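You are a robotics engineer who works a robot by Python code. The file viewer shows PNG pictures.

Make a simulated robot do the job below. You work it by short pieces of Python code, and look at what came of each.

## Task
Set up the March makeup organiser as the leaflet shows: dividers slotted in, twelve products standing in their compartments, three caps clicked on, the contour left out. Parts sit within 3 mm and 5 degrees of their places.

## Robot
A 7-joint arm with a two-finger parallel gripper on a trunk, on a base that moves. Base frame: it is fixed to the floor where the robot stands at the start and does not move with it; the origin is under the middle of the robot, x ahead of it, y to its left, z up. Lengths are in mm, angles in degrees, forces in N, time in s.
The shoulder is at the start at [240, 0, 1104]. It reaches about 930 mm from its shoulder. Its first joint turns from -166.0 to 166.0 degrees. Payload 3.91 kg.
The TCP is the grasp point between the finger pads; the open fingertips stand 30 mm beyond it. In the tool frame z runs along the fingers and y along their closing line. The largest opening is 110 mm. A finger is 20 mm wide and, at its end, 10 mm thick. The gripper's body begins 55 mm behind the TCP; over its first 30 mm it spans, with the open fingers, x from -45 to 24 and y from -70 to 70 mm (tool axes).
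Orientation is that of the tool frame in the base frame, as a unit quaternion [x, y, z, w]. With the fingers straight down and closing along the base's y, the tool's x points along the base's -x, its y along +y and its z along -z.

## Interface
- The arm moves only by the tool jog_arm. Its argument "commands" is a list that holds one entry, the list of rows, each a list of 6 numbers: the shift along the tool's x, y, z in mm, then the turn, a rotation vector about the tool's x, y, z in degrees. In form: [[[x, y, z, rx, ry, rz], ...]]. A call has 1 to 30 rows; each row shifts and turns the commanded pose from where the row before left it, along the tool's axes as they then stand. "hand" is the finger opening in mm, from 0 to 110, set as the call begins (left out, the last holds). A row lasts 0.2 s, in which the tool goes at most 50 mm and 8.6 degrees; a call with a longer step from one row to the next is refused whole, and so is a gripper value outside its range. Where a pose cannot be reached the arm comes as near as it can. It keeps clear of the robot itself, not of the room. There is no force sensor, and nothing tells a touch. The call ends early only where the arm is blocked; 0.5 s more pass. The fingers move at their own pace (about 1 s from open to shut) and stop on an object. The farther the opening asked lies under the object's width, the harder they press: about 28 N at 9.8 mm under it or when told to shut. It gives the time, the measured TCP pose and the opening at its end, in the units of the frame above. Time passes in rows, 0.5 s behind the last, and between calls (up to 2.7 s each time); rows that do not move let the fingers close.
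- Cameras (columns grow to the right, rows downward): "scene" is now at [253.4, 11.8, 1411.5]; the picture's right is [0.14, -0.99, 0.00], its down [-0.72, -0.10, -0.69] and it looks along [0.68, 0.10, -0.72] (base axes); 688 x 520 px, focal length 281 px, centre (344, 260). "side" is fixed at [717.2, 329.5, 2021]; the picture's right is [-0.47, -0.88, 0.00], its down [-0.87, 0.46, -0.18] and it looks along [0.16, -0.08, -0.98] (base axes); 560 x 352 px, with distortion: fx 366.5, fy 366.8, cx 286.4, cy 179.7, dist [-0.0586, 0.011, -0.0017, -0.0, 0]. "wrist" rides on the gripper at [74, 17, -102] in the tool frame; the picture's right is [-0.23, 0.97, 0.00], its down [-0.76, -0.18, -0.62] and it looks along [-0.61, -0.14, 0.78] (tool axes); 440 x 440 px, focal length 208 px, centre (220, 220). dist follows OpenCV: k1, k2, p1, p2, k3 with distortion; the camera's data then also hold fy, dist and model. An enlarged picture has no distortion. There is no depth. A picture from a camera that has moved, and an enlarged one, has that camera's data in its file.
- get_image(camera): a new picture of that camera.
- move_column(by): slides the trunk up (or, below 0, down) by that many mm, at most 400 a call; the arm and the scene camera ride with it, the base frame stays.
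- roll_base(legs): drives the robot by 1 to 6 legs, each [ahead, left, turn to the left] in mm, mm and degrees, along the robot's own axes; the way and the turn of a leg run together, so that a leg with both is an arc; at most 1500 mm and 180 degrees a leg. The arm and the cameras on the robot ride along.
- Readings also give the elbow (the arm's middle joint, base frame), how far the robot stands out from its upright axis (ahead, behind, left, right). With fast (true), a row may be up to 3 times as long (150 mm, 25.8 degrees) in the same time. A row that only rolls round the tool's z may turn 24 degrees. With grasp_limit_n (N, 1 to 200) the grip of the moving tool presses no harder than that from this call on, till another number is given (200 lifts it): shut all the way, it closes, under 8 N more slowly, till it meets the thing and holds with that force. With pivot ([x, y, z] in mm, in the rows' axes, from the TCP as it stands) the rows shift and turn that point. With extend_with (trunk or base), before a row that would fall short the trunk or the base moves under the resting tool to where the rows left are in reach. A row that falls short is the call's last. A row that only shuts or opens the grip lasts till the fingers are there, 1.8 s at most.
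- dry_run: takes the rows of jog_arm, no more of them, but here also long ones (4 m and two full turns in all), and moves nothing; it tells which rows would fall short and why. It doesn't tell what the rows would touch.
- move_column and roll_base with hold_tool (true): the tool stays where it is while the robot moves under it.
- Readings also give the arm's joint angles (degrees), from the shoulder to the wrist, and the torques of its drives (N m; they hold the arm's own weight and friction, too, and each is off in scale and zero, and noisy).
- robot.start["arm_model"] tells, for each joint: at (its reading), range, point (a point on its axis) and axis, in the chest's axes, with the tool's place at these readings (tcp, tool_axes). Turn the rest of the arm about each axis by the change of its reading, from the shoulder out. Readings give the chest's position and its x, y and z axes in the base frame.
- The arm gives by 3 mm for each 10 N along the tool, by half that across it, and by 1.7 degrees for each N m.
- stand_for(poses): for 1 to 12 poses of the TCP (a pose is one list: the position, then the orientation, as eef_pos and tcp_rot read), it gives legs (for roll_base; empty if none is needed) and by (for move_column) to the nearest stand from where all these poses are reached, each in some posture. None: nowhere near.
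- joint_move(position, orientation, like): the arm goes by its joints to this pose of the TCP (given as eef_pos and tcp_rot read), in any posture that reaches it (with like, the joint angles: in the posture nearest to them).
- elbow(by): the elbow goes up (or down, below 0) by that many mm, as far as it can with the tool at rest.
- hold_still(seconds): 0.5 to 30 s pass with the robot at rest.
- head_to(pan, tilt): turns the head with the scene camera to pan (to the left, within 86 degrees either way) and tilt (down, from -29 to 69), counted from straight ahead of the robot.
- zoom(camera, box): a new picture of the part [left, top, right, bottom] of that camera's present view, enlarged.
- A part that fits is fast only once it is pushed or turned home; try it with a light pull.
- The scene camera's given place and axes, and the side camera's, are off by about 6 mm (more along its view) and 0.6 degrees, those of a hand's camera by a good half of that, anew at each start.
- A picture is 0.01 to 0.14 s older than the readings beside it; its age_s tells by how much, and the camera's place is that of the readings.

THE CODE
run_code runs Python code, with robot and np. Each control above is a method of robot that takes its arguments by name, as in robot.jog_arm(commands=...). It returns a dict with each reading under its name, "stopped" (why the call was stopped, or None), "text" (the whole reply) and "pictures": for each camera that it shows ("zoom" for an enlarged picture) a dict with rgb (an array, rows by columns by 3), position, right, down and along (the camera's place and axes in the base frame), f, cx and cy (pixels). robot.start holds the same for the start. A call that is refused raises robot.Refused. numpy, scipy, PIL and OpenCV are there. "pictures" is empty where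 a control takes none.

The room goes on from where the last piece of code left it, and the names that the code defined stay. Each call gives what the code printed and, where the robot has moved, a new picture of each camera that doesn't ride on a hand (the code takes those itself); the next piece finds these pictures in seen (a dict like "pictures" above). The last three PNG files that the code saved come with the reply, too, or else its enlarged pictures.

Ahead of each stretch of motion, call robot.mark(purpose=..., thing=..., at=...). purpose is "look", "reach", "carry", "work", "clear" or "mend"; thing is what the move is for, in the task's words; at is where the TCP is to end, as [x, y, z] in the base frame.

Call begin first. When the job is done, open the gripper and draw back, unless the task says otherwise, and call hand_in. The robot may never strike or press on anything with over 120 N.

Request:
begin()

```text
The code runs in /workdir/runs/start0.
time: 0.0
eef_pos: [505.7, -151.2, 1141.7]
tcp_rot: [0.0, 1.0, 0.0, 0.001]
gripper_width: 109.8
joint angles: [94.4, 101.9, -52.7, 125.9, -56.5, 111.0, -138.1]
joint torques: [-0.34, 11.83, 5.96, -4.5, 0.03, -0.09, -0.03]
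elbow: [241.6, -349.6, 1199.2]
trunk travel left (down, up): [-619.0, 64.0]
robot x, y, heading: [-1.1, -2.1, 0.0]
stands out: [557.0, 340.0, 340.0, 423.0]
chest position: [139.9, 1.3, 1103.7]
chest axes: [[1.0, 0.0, 0.0], [0.0, 1.0, 0.0], [0.0, 0.0, 1.0]]
head pan, tilt: [8.1, 46.4]
at 0 s; pictures: scene, side
```

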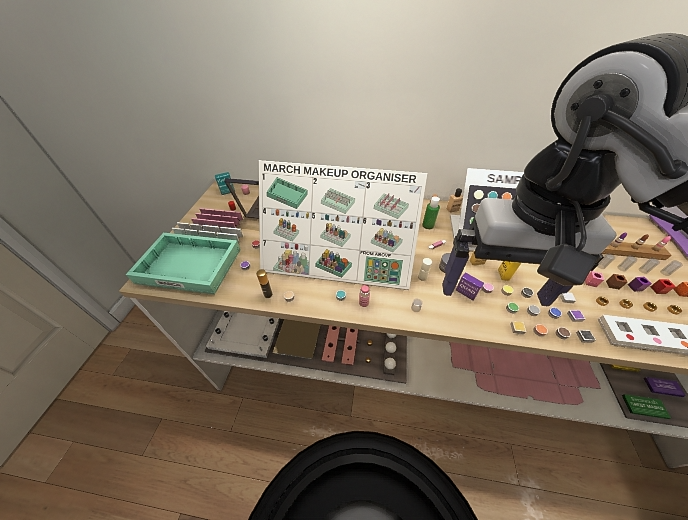

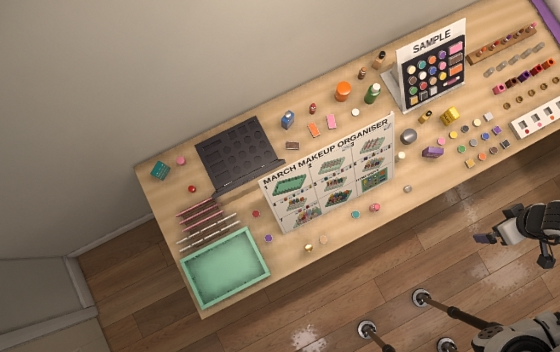

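```python
import numpy as np, json
from PIL import Image
print({k:v for k,v in robot.start.items() if k not in('pictures','text')})
for k,v in robot.start['pictures'].items(): print(k,{a:b for a,b in v.items() if a!='rgb'})
r=robot.zoom(camera='scene',box=[252,150,436,296])
z=r['pictures']['zoom']; print(z['rgb'].shape,{a:b for a,b in z.items() if a!='rgb'})
Image.fromarray(z['rgb']).save('leaf.png')
print(r['text'])
```

```text
{'stopped': None, 'time': 0.0, 'eef_pos': [505.7, -151.2, 1141.7], 'tcp_rot': [0.0, 1.0, 0.0, 0.001], 'gripper_width': 109.8, 'joint angles': [94.4, 101.9, -52.7, 125.9, -56.5, 111.0, -138.1], 'joint torques': [-0.34, 11.83, 5.96, -4.5, 0.03, -0.09, -0.03], 'elbow': [241.6, -349.6, 1199.2], 'trunk travel left (down, up)': [-619.0, 64.0], 'robot x, y, heading': [-1.1, -2.1, 0.0], 'stands out': [557.0, 340.0, 340.0, 423.0], 'chest position': [139.9, 1.3, 1103.7], 'chest axes': [[1.0, 0.0, 0.0], [0.0, 1.0, 0.0], [0.0, 0.0, 1.0]], 'head pan, tilt': [8.1, 46.4], 'arm_model': {'at': [94.41, 101.9, -52.72, 125.93, -56.53, 111.02, -138.05], 'range': [[-164.0, 164.0], [-66.0, 124.0], [-147.0, 147.0], [2.0, 147.0], [-164.0, 164.0], [-115.0, 115.0], [-172.0, 172.0]], 'point': [[100.0, 0.0, 100.0], [100.0, 0.0, 0.0], [91.9, -105.4, 22.3], [101.2, -349.0, 95.2], [195.7, -303.7, 154.7], [365.7, -151.0, 242.5], [365.7, -151.0, 172.5]], 'axis': [[0.0, 0.0, -1.0], [-0.997, 0.077, 0.0], [-0.0753, -0.9756, 0.2062], [-0.5913, 0.2102, 0.7786], [0.6944, 0.6237, 0.3589], [-0.6682, 0.744, -0.0001], [0.0002, 0.0001, -1.0]], 'slides': [False, False, False, False, False, False, False], 'tcp': [365.7, -151.0, 37.5], 'tool_axes': [[-1.0, 0.0003, -0.0002], [0.0003, 1.0, 0.0001], [0.0002, 0.0001, -1.0]]}}
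scene {'position': array([ 253.4,   11.8, 1411.5]), 'right': array([ 0.1402, -0.9901,  0.    ]), 'down': array([-0.7171, -0.1015, -0.6895]), 'along': array([ 0.6827,  0.0967, -0.7243]), 'f': 281.4, 'cx': 344.0, 'cy': 260.0, 'age_s': 0.064}
wrist {'position': array([ 430.3, -132.8, 1242.9]), 'right': array([ 2.272e-01,  9.739e-01, -4.000e-04]), 'down': array([ 0.7617, -0.1775,  0.6231]), 'along': array([ 0.6067, -0.1419, -0.7821]), 'f': 207.9, 'cx': 220.0, 'cy': 220.0, 'age_s': 0.084}
side {'position': array([ 717.2,  329.5, 2021. ]), 'right': array([-0.4683, -0.8836,  0.    ]), 'down': array([-0.8697,  0.4609, -0.1767]), 'along': array([ 0.1561, -0.0827, -0.9843]), 'f': 366.5, 'cx': 286.4, 'cy': 179.7, 'fy': 366.8, 'dist': array([-0.0586,  0.011 , -0.0017, -0.    ,  0.    ]), 'model': 'radial', 'age_s': 0.07}
(520, 688, 3) {'position': array([ 253.4,   11.8, 1411.5]), 'right': array([ 0.1402, -0.9901,  0.    ]), 'down': array([-0.7171, -0.1015, -0.6895]), 'along': array([ 0.6827,  0.0967, -0.7243]), 'f': 1002.3, 'cx': 344.0, 'cy': 391.8, 'age_s': 0.064}
3.56 times; it has an f, cx and cy of its own
at 0 s; pictures: leaf.png
```

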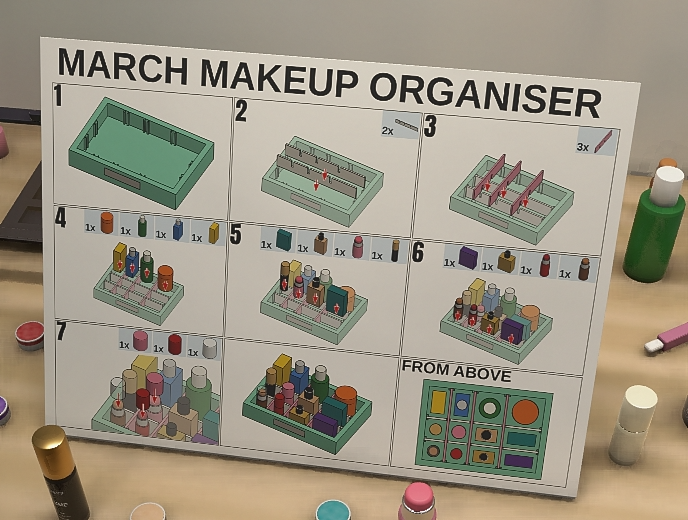

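```python
def zm(cam,box,name=None,scale=1):
    r=robot.zoom(camera=cam,box=box); z=r['pictures']['zoom']
    if name:
        im=Image.fromarray(z['rgb'])
        if scale!=1: im=im.resize((int(im.width*scale),int(im.height*scale)),Image.LANCZOS)
        im.save(name)
    return z
zm('scene',[258,168,372,218],'a.png',1.6)
zm('scene',[258,203,372,253],'b.png',1.6)
zm('scene',[340,175,430,292],'c.png',1.6)
```

```text
at 0 s; pictures: a.png, b.png, c.png
```

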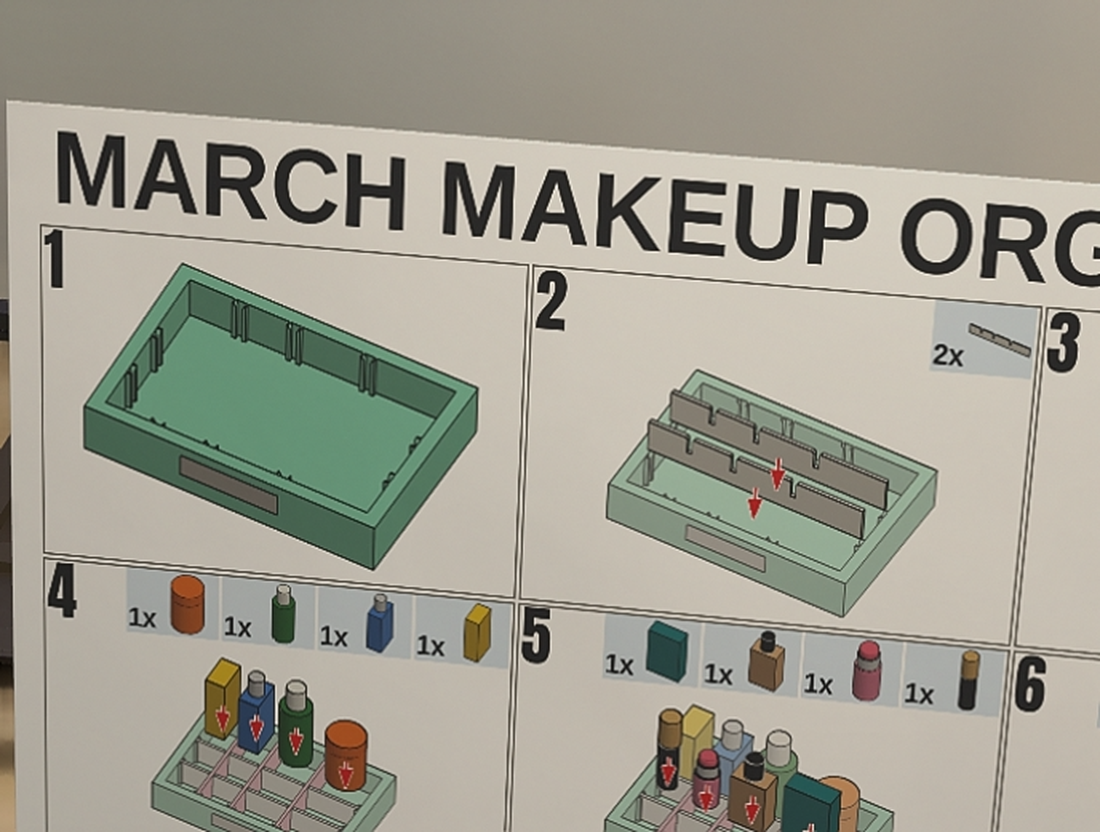

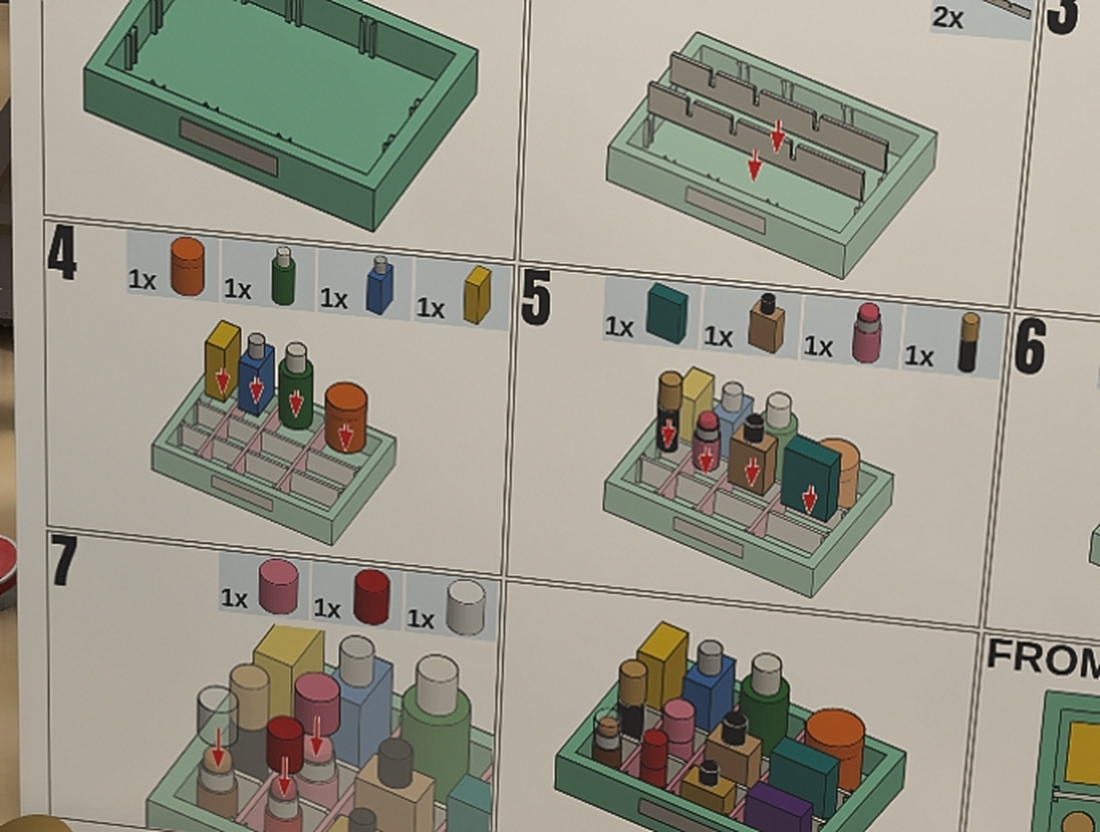

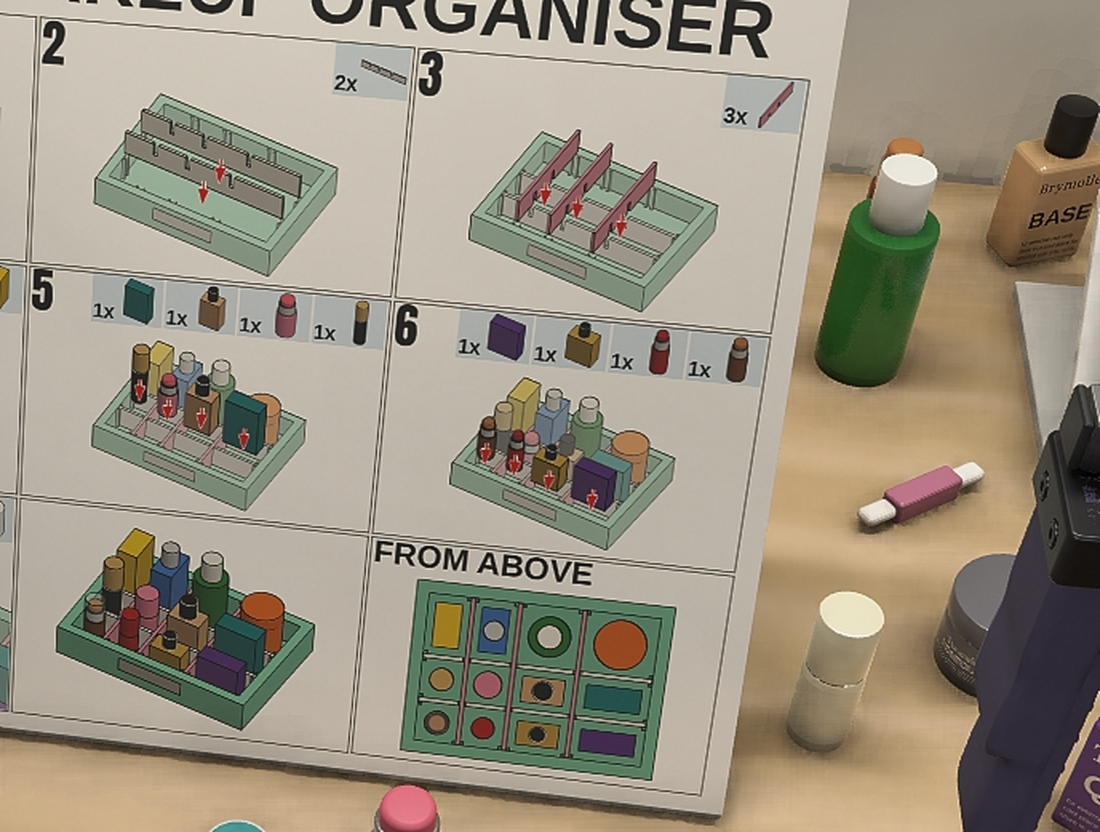

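```python
zm('side',[130,130,310,330],'a.png',2)
zm('side',[260,35,420,160],'b.png',2)
zm('side',[340,85,500,220],'c.png',2)
```

```text
at 0 s; pictures: a.png, b.png, c.png
```

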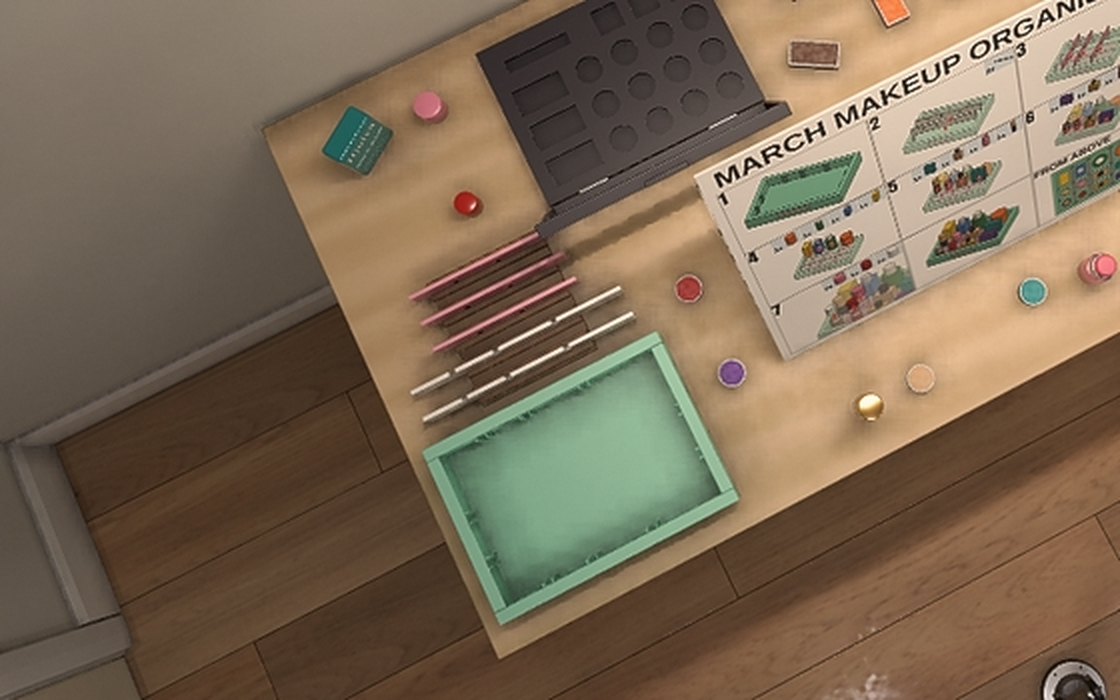

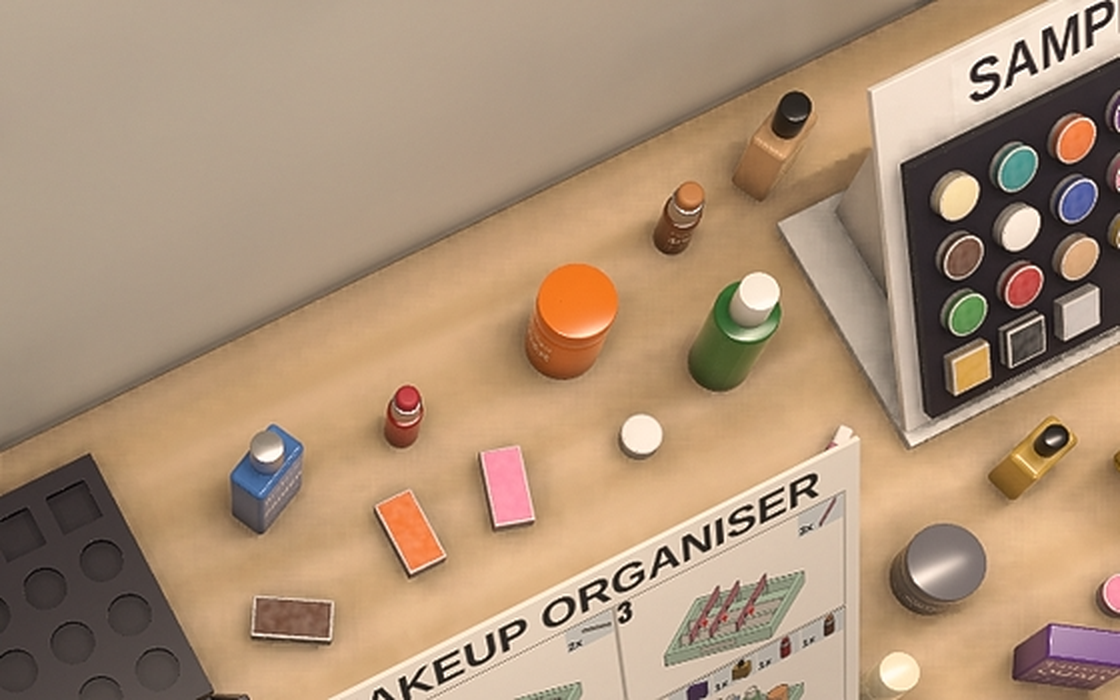

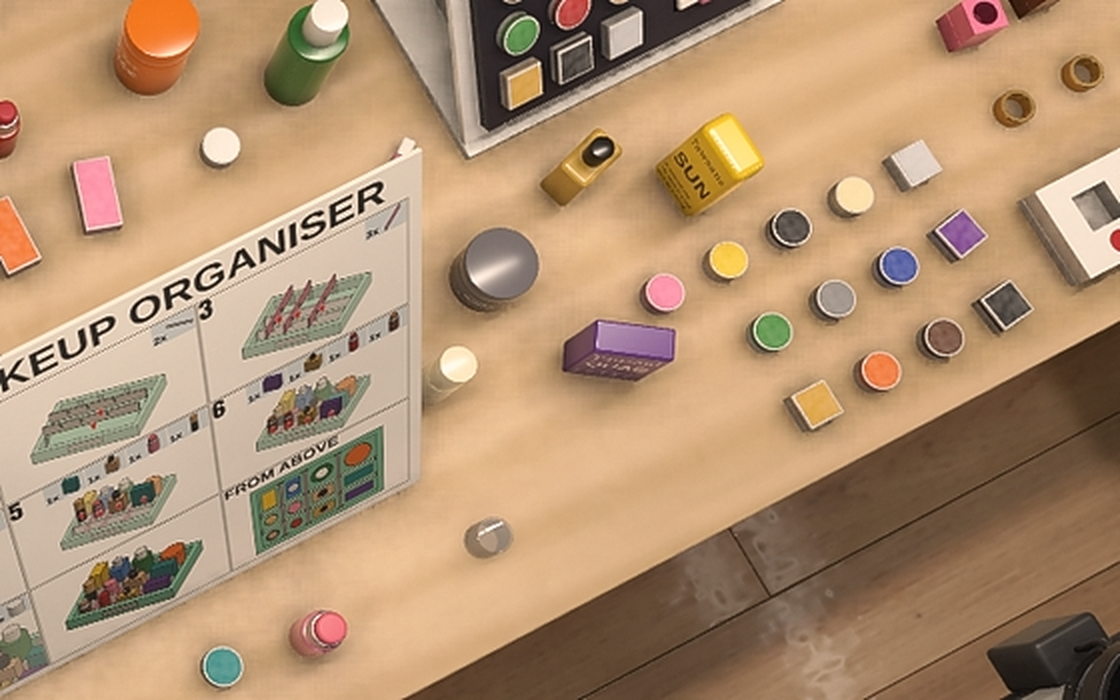

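```python
zm('scene',[115,165,285,305],'a.png',1.8)
zm('scene',[235,235,435,330],'b.png',1.8)
zm('scene',[405,180,545,325],'c.png',1.8)
```

```text
at 0 s; pictures: a.png, b.png, c.png
```

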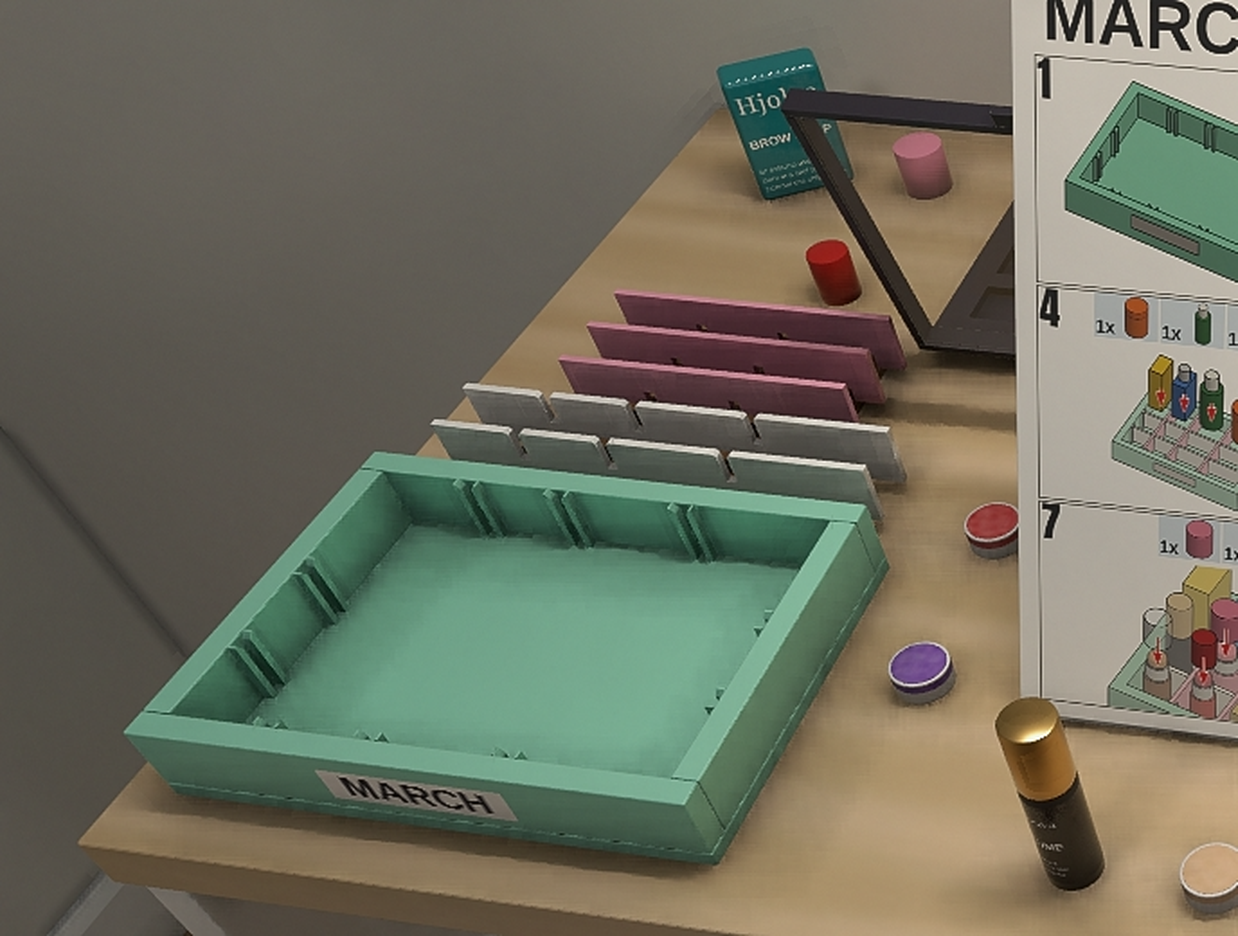

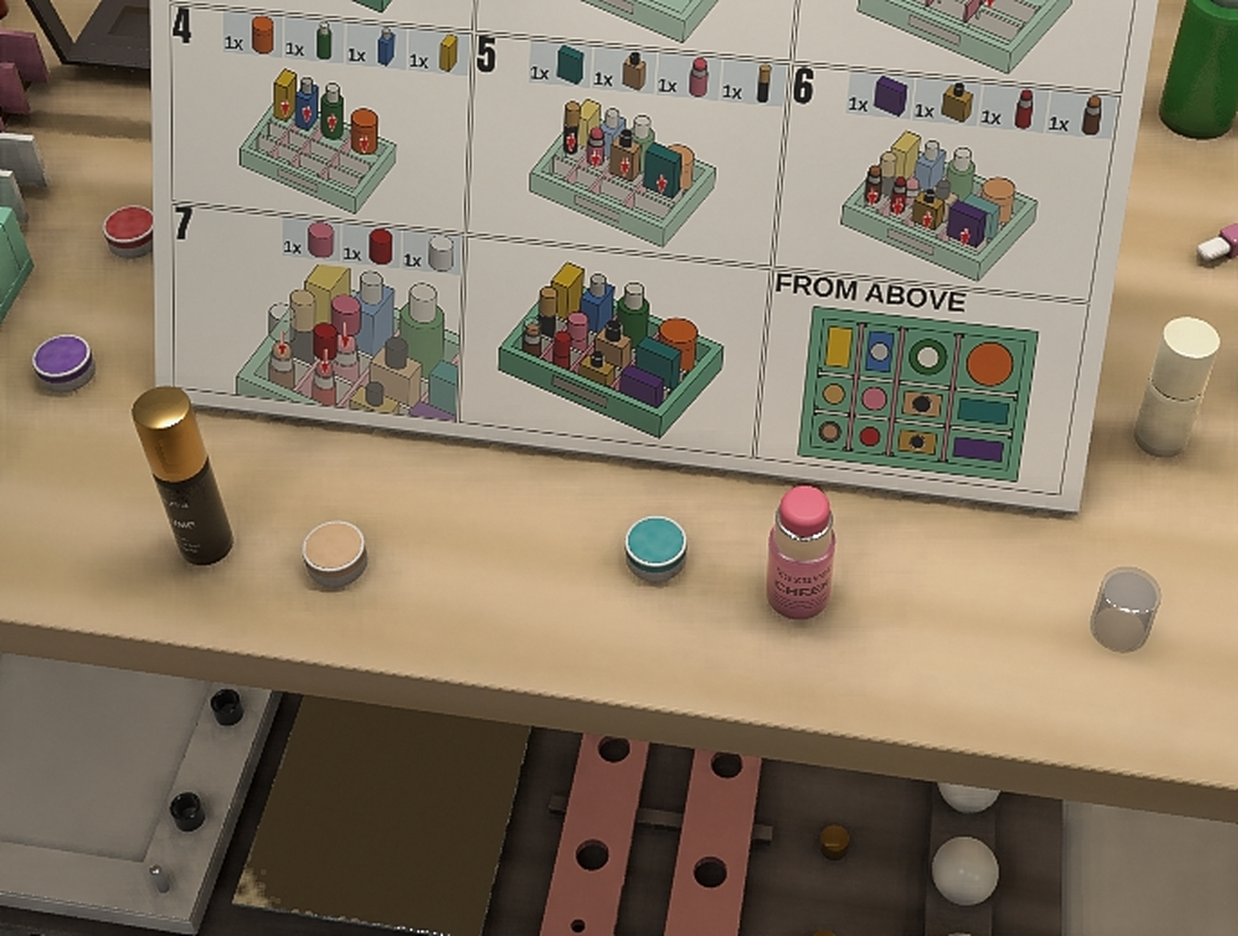

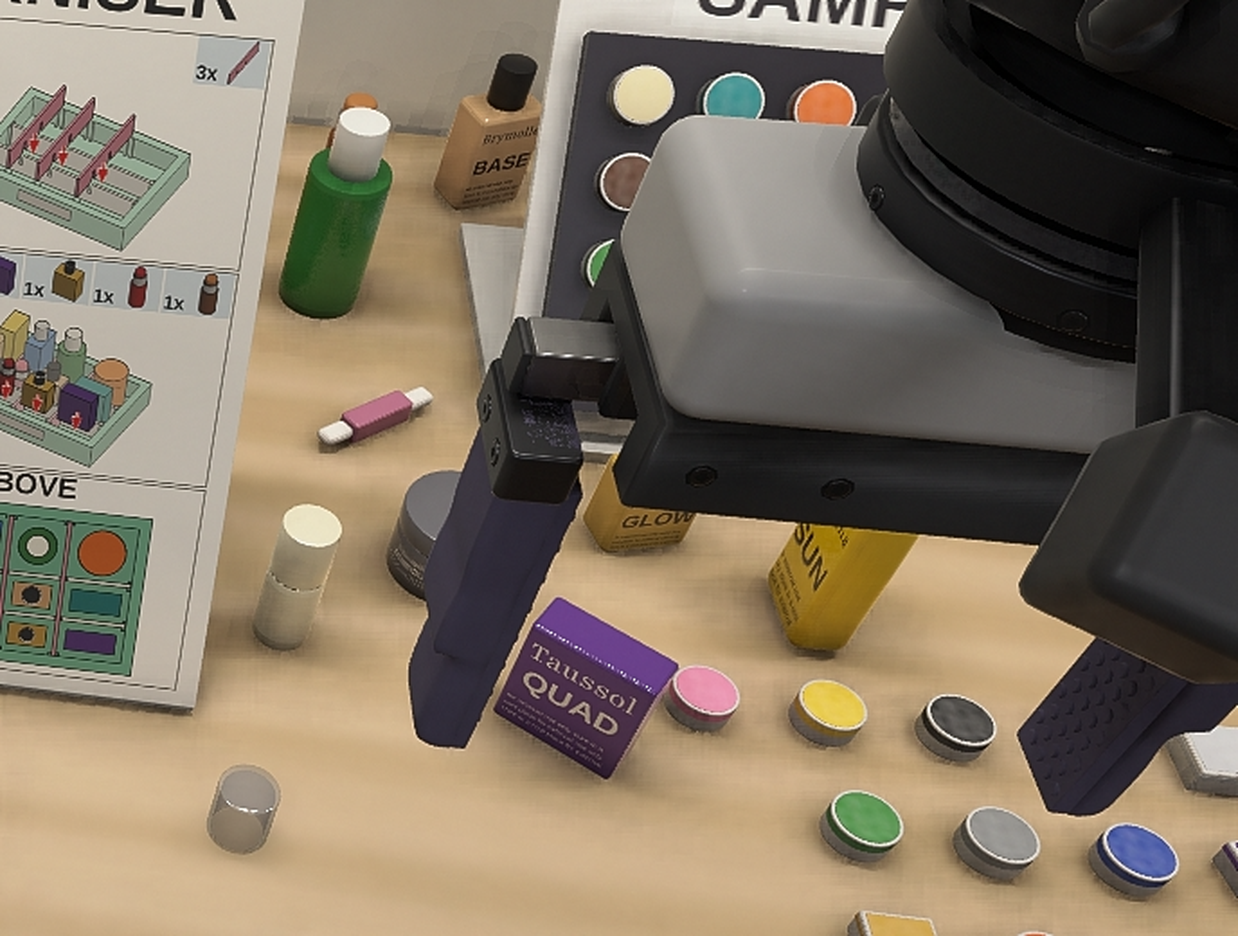

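```python
import cv2, pickle
from scipy.spatial.transform import Rotation as Rot
from scipy.optimize import least_squares
from PIL import ImageDraw
def camR(c):
    R=np.array([c['right'],c['down'],c['along']],float).T
    u,s,vt=np.linalg.svd(R); return u@vt
def ray(c,u,v):
    d=camR(c)@np.array([(u-c['cx'])/c['f'],(v-c['cy'])/c.get('fy',c['f']),1.]); return np.array(c['position'],float),d/np.linalg.norm(d)
def proj(c,P):
    P=np.atleast_2d(P); q=(P-np.array(c['position']))@camR(c)
    return np.c_[c['cx']+c['f']*q[:,0]/q[:,2],c['cy']+c.get('fy',c['f'])*q[:,1]/q[:,2]]
def onz(c,u,v,z):
    o,d=ray(c,u,v); return o+d*(z-o[2])/d[2]
def tri(obs):
    A=np.zeros((3,3));b=np.zeros(3);rs=[]
    for c,u,v in obs:
        o,d=ray(c,u,v);M=np.eye(3)-np.outer(d,d);A+=M;b+=M@o;rs.append((o,M))
    p=np.linalg.solve(A,b); return p,[round(float(np.linalg.norm(M@(p-o))),2) for o,M in rs]
np.set_printoptions(precision=2,suppress=True,linewidth=160)
S1=zm('side',[130,130,310,330]); C1=zm('scene',[115,165,285,305])
S2=zm('side',[260,35,420,160]); S3=zm('side',[340,85,500,220]); C2=zm('scene',[235,235,435,330]); C3=zm('scene',[405,180,545,325])
for c in (S1,C1): print({a:b for a,b in c.items() if a!='rgb'})
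def T(cs,ps,cc,pc): return tri([(cs,ps[0]/2,ps[1]/2),(cc,pc[0]/1.8,pc[1]/1.8)])
print('table FL corner',T(S1,(499,658),C1,(79,843)))
print('table BL corner',T(S1,(263,129),C1,(716,111)))
print('tray FL',T(S1,(500,624),C1,(124,732)))
print('tray FR',T(S1,(739,496),C1,(686,806)))
print('tray BR',T(S1,(656,332),C1,(866,505)))
print('tray BL',T(S1,(424,454),C1,(374,452)))
print('w1 L',T(S1,(424,421),C1,(433,422)),'R',T(S1,(633,315),C1,(866,466)))
print('w2 L',T(S1,(413,393),C1,(466,385)),'R',T(S1,(621,289),C1,(889,428)))
print('p1 L',T(S1,(434,350),C1,(560,357)),'R',T(S1,(576,280),C1,(846,385)))
print('p2 L',T(S1,(422,324),C1,(588,324)),'R',T(S1,(564,255),C1,(868,349)))
print('p3 L',T(S1,(411,298),C1,(616,292)))
print('redcap',T(S1,(466,203),C1,(827,251)))
print('pinkcap',T(S1,(428,105),C1,(918,144)))
print('mascara',T(S1,(869,407),C1,(1027,719)))
print('leaf TL',T(S1,(695,176),C2,(0,0))[0], 'BL',T(S1,(786,359),C1,(1022,718)))
print('purple pan',T(S1,(732,373),C1,(920,665)))
print('cheek',T(S3,(328,628),C2,(805,503)))
print('clearcap',T(S3,(493,533),C2,(1130,590)))
print('green',T(S3,(329,14),C3,(364,125)))
print('base',T(S2,(794,105),C3,(516,66)))
print('cream',T(S3,(457,364),C3,(312,526)))
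print('pinkpan',T(S3,(665,292),C3,(704,690)))
```

```text
{'position': array([ 717.2,  329.5, 2021. ]), 'right': array([-0.47, -0.88,  0.  ]), 'down': array([-0.87,  0.46, -0.18]), 'along': array([ 0.16, -0.08, -0.98]), 'f': 629.7, 'cx': 396.7, 'cy': 85.9, 'age_s': 0.07}
{'position': array([ 253.4,   11.8, 1411.5]), 'right': array([ 0.14, -0.99,  0.  ]), 'down': array([-0.72, -0.1 , -0.69]), 'along': array([ 0.68,  0.1 , -0.72]), 'f': 1045.3, 'cx': 878.9, 'cy': 352.9, 'age_s': 0.064}
table FL corner (array([633.16, 682.85, 796.14]), [3.12, 3.12])
table BL corner (array([1192.06,  673.6 ,  802.22]), [3.74, 3.74])
tray FL (array([661.5 , 658.02, 837.13]), [3.39, 3.39])
tray FR (array([659.67, 418.09, 834.72]), [4.23, 4.23])
tray BR (array([829.19, 416.35, 839.13]), [2.4, 2.4])
tray BL (array([829.21, 653.48, 841.64]), [2.33, 2.33])
w1 L (array([856.42, 641.94, 838.4 ]), [2.47, 2.47]) R (array([853.81, 427.52, 839.27]), [1.56, 1.56])
w2 L (array([883.86, 640.42, 839.07]), [2.96, 2.96]) R (array([880.5 , 426.84, 839.91]), [1.93, 1.93])
p1 L (array([910.51, 606.66, 839.1 ]), [3.03, 3.03]) R (array([908.02, 460.14, 839.75]), [1.62, 1.62])
p2 L (array([937.57, 606.51, 838.88]), [3.12, 3.12]) R (array([934.18, 459.55, 841.37]), [1.61, 1.61])
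p3 L (array([964.3 , 605.41, 839.17]), [3.21, 3.21])
redcap (array([1024.41,  522.29,  830.53]), [2.49, 2.49])
pinkcap (array([1128.39,  513.32,  831.93]), [2.19, 2.19])
mascara (array([677.49, 276.24, 887.88]), [2.5, 2.5])
leaf TL [887.64 360.27 951.78] BL (array([750.54, 322.24, 799.05]), [4.39, 4.39])
purple pan (array([763.52, 372.28, 810.34]), [2.61, 2.61])
cheek (array([688.98,  19.57, 856.25]), [1.2, 1.2])
clearcap (array([ 691.42, -116.38,  819.85]), [1.61, 1.61])
green (array([1029.26, -167.37,  905.78]), [0.62, 0.62])
base (array([1130.03, -258.43,  883.04]), [0.15, 0.15])
cream (array([ 796.97, -137.8 ,  862.74]), [0.85, 0.85])
pinkpan (array([ 778.  , -310.15,  807.58]), [0.77, 0.77])
at 0 s; pictures: 015_zoom.png, 016_zoom.png, 017_zoom.png
```

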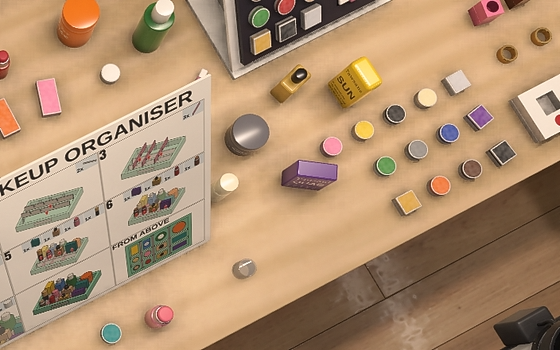

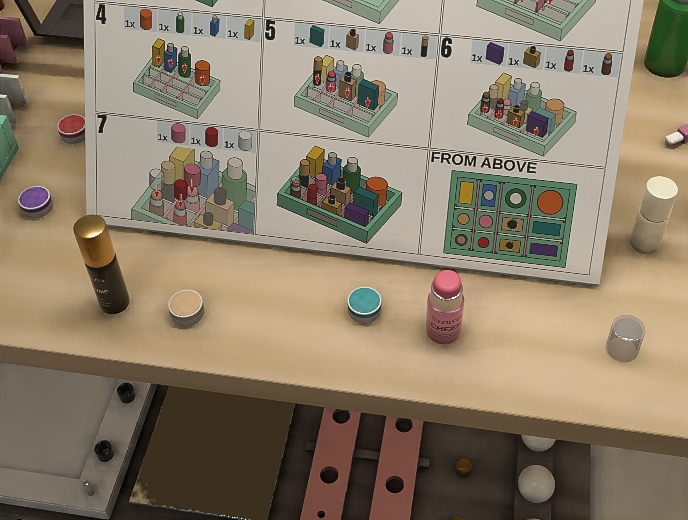

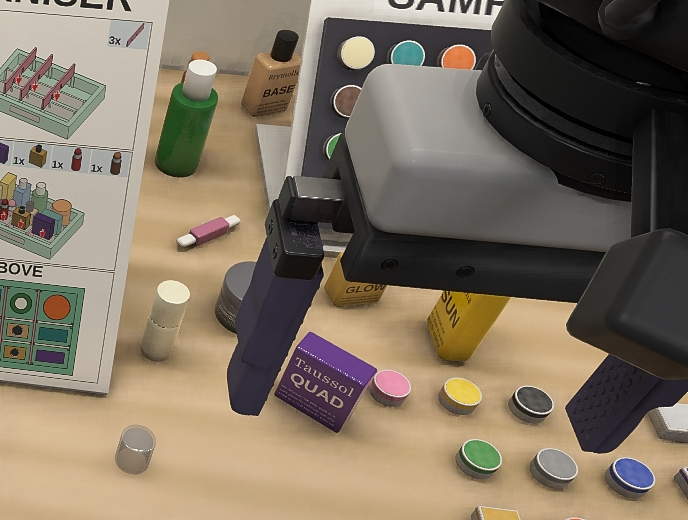

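```python
r=robot.get_image(camera='wrist'); print(r['text'])
W0=r['pictures']['wrist']
Image.fromarray(W0['rgb']).resize((1100,1100),Image.LANCZOS).save('a.png')
zm('wrist',[130,50,350,270],'b.png',2.5)
zm('side',[330,0,560,145],'c.png',2)
```

```text
taken
at 0 s; pictures: a.png, b.png, c.png
```

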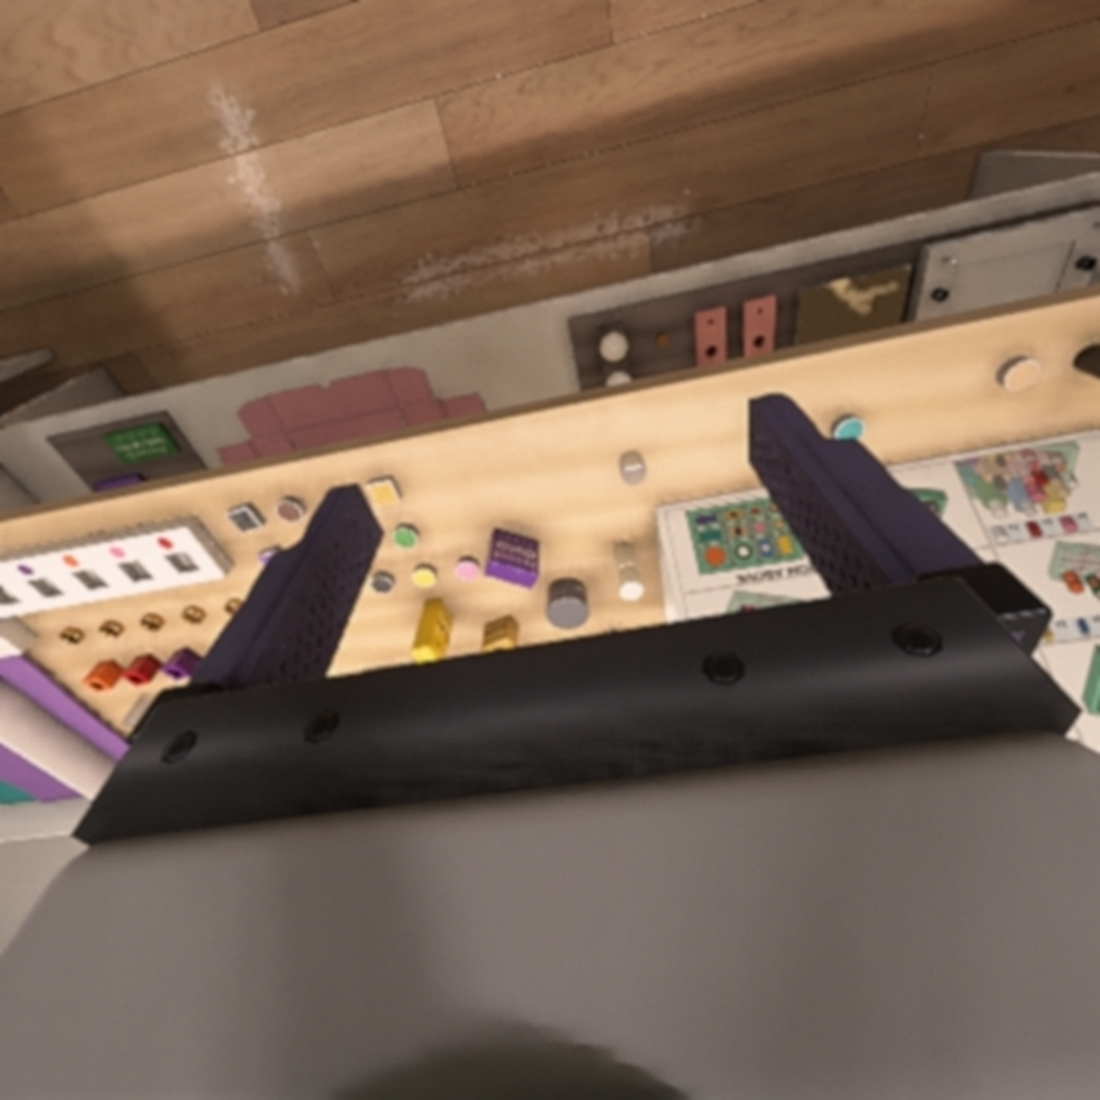

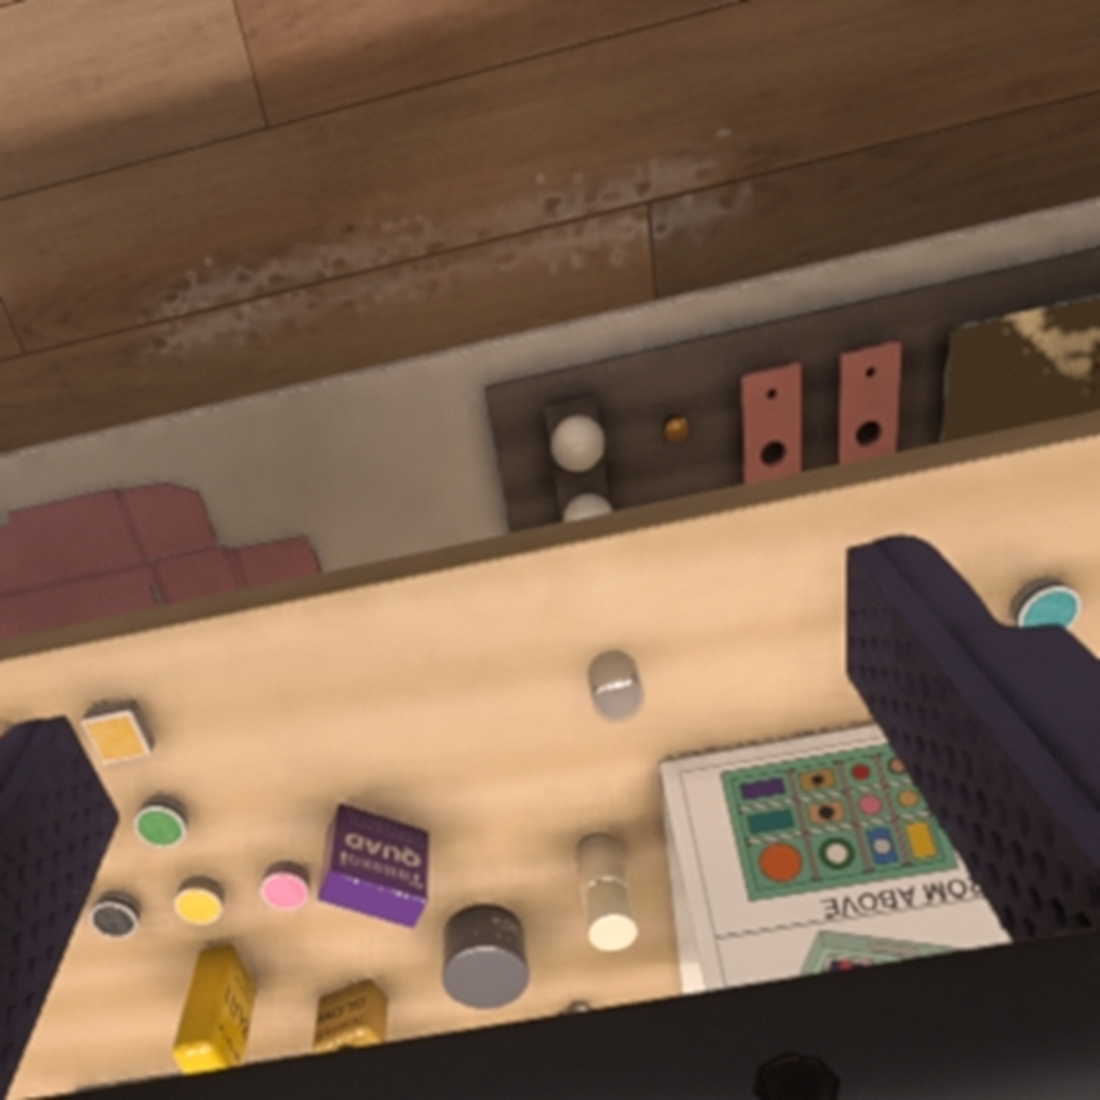

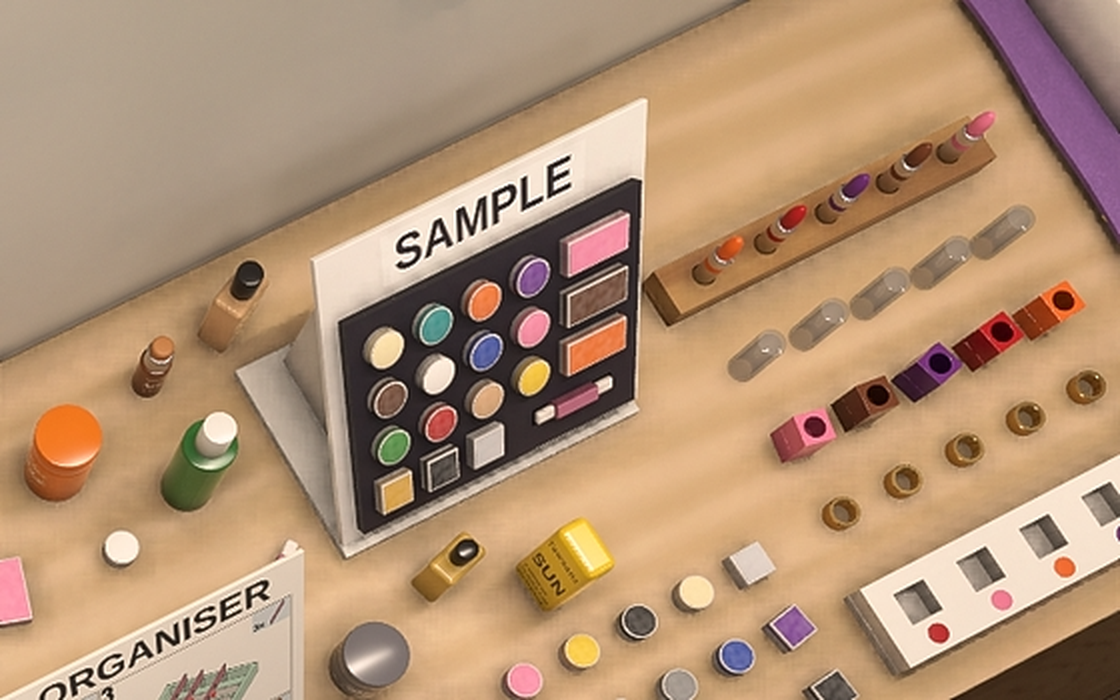

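```python
zm('scene',[150,195,262,280],'a.png',2)
zm('side',[172,226,276,312],'b.png',2.4)
zm('side',[165,190,258,256],'c.png',2.4)
```

```text
at 0 s; pictures: a.png, b.png, c.png
```

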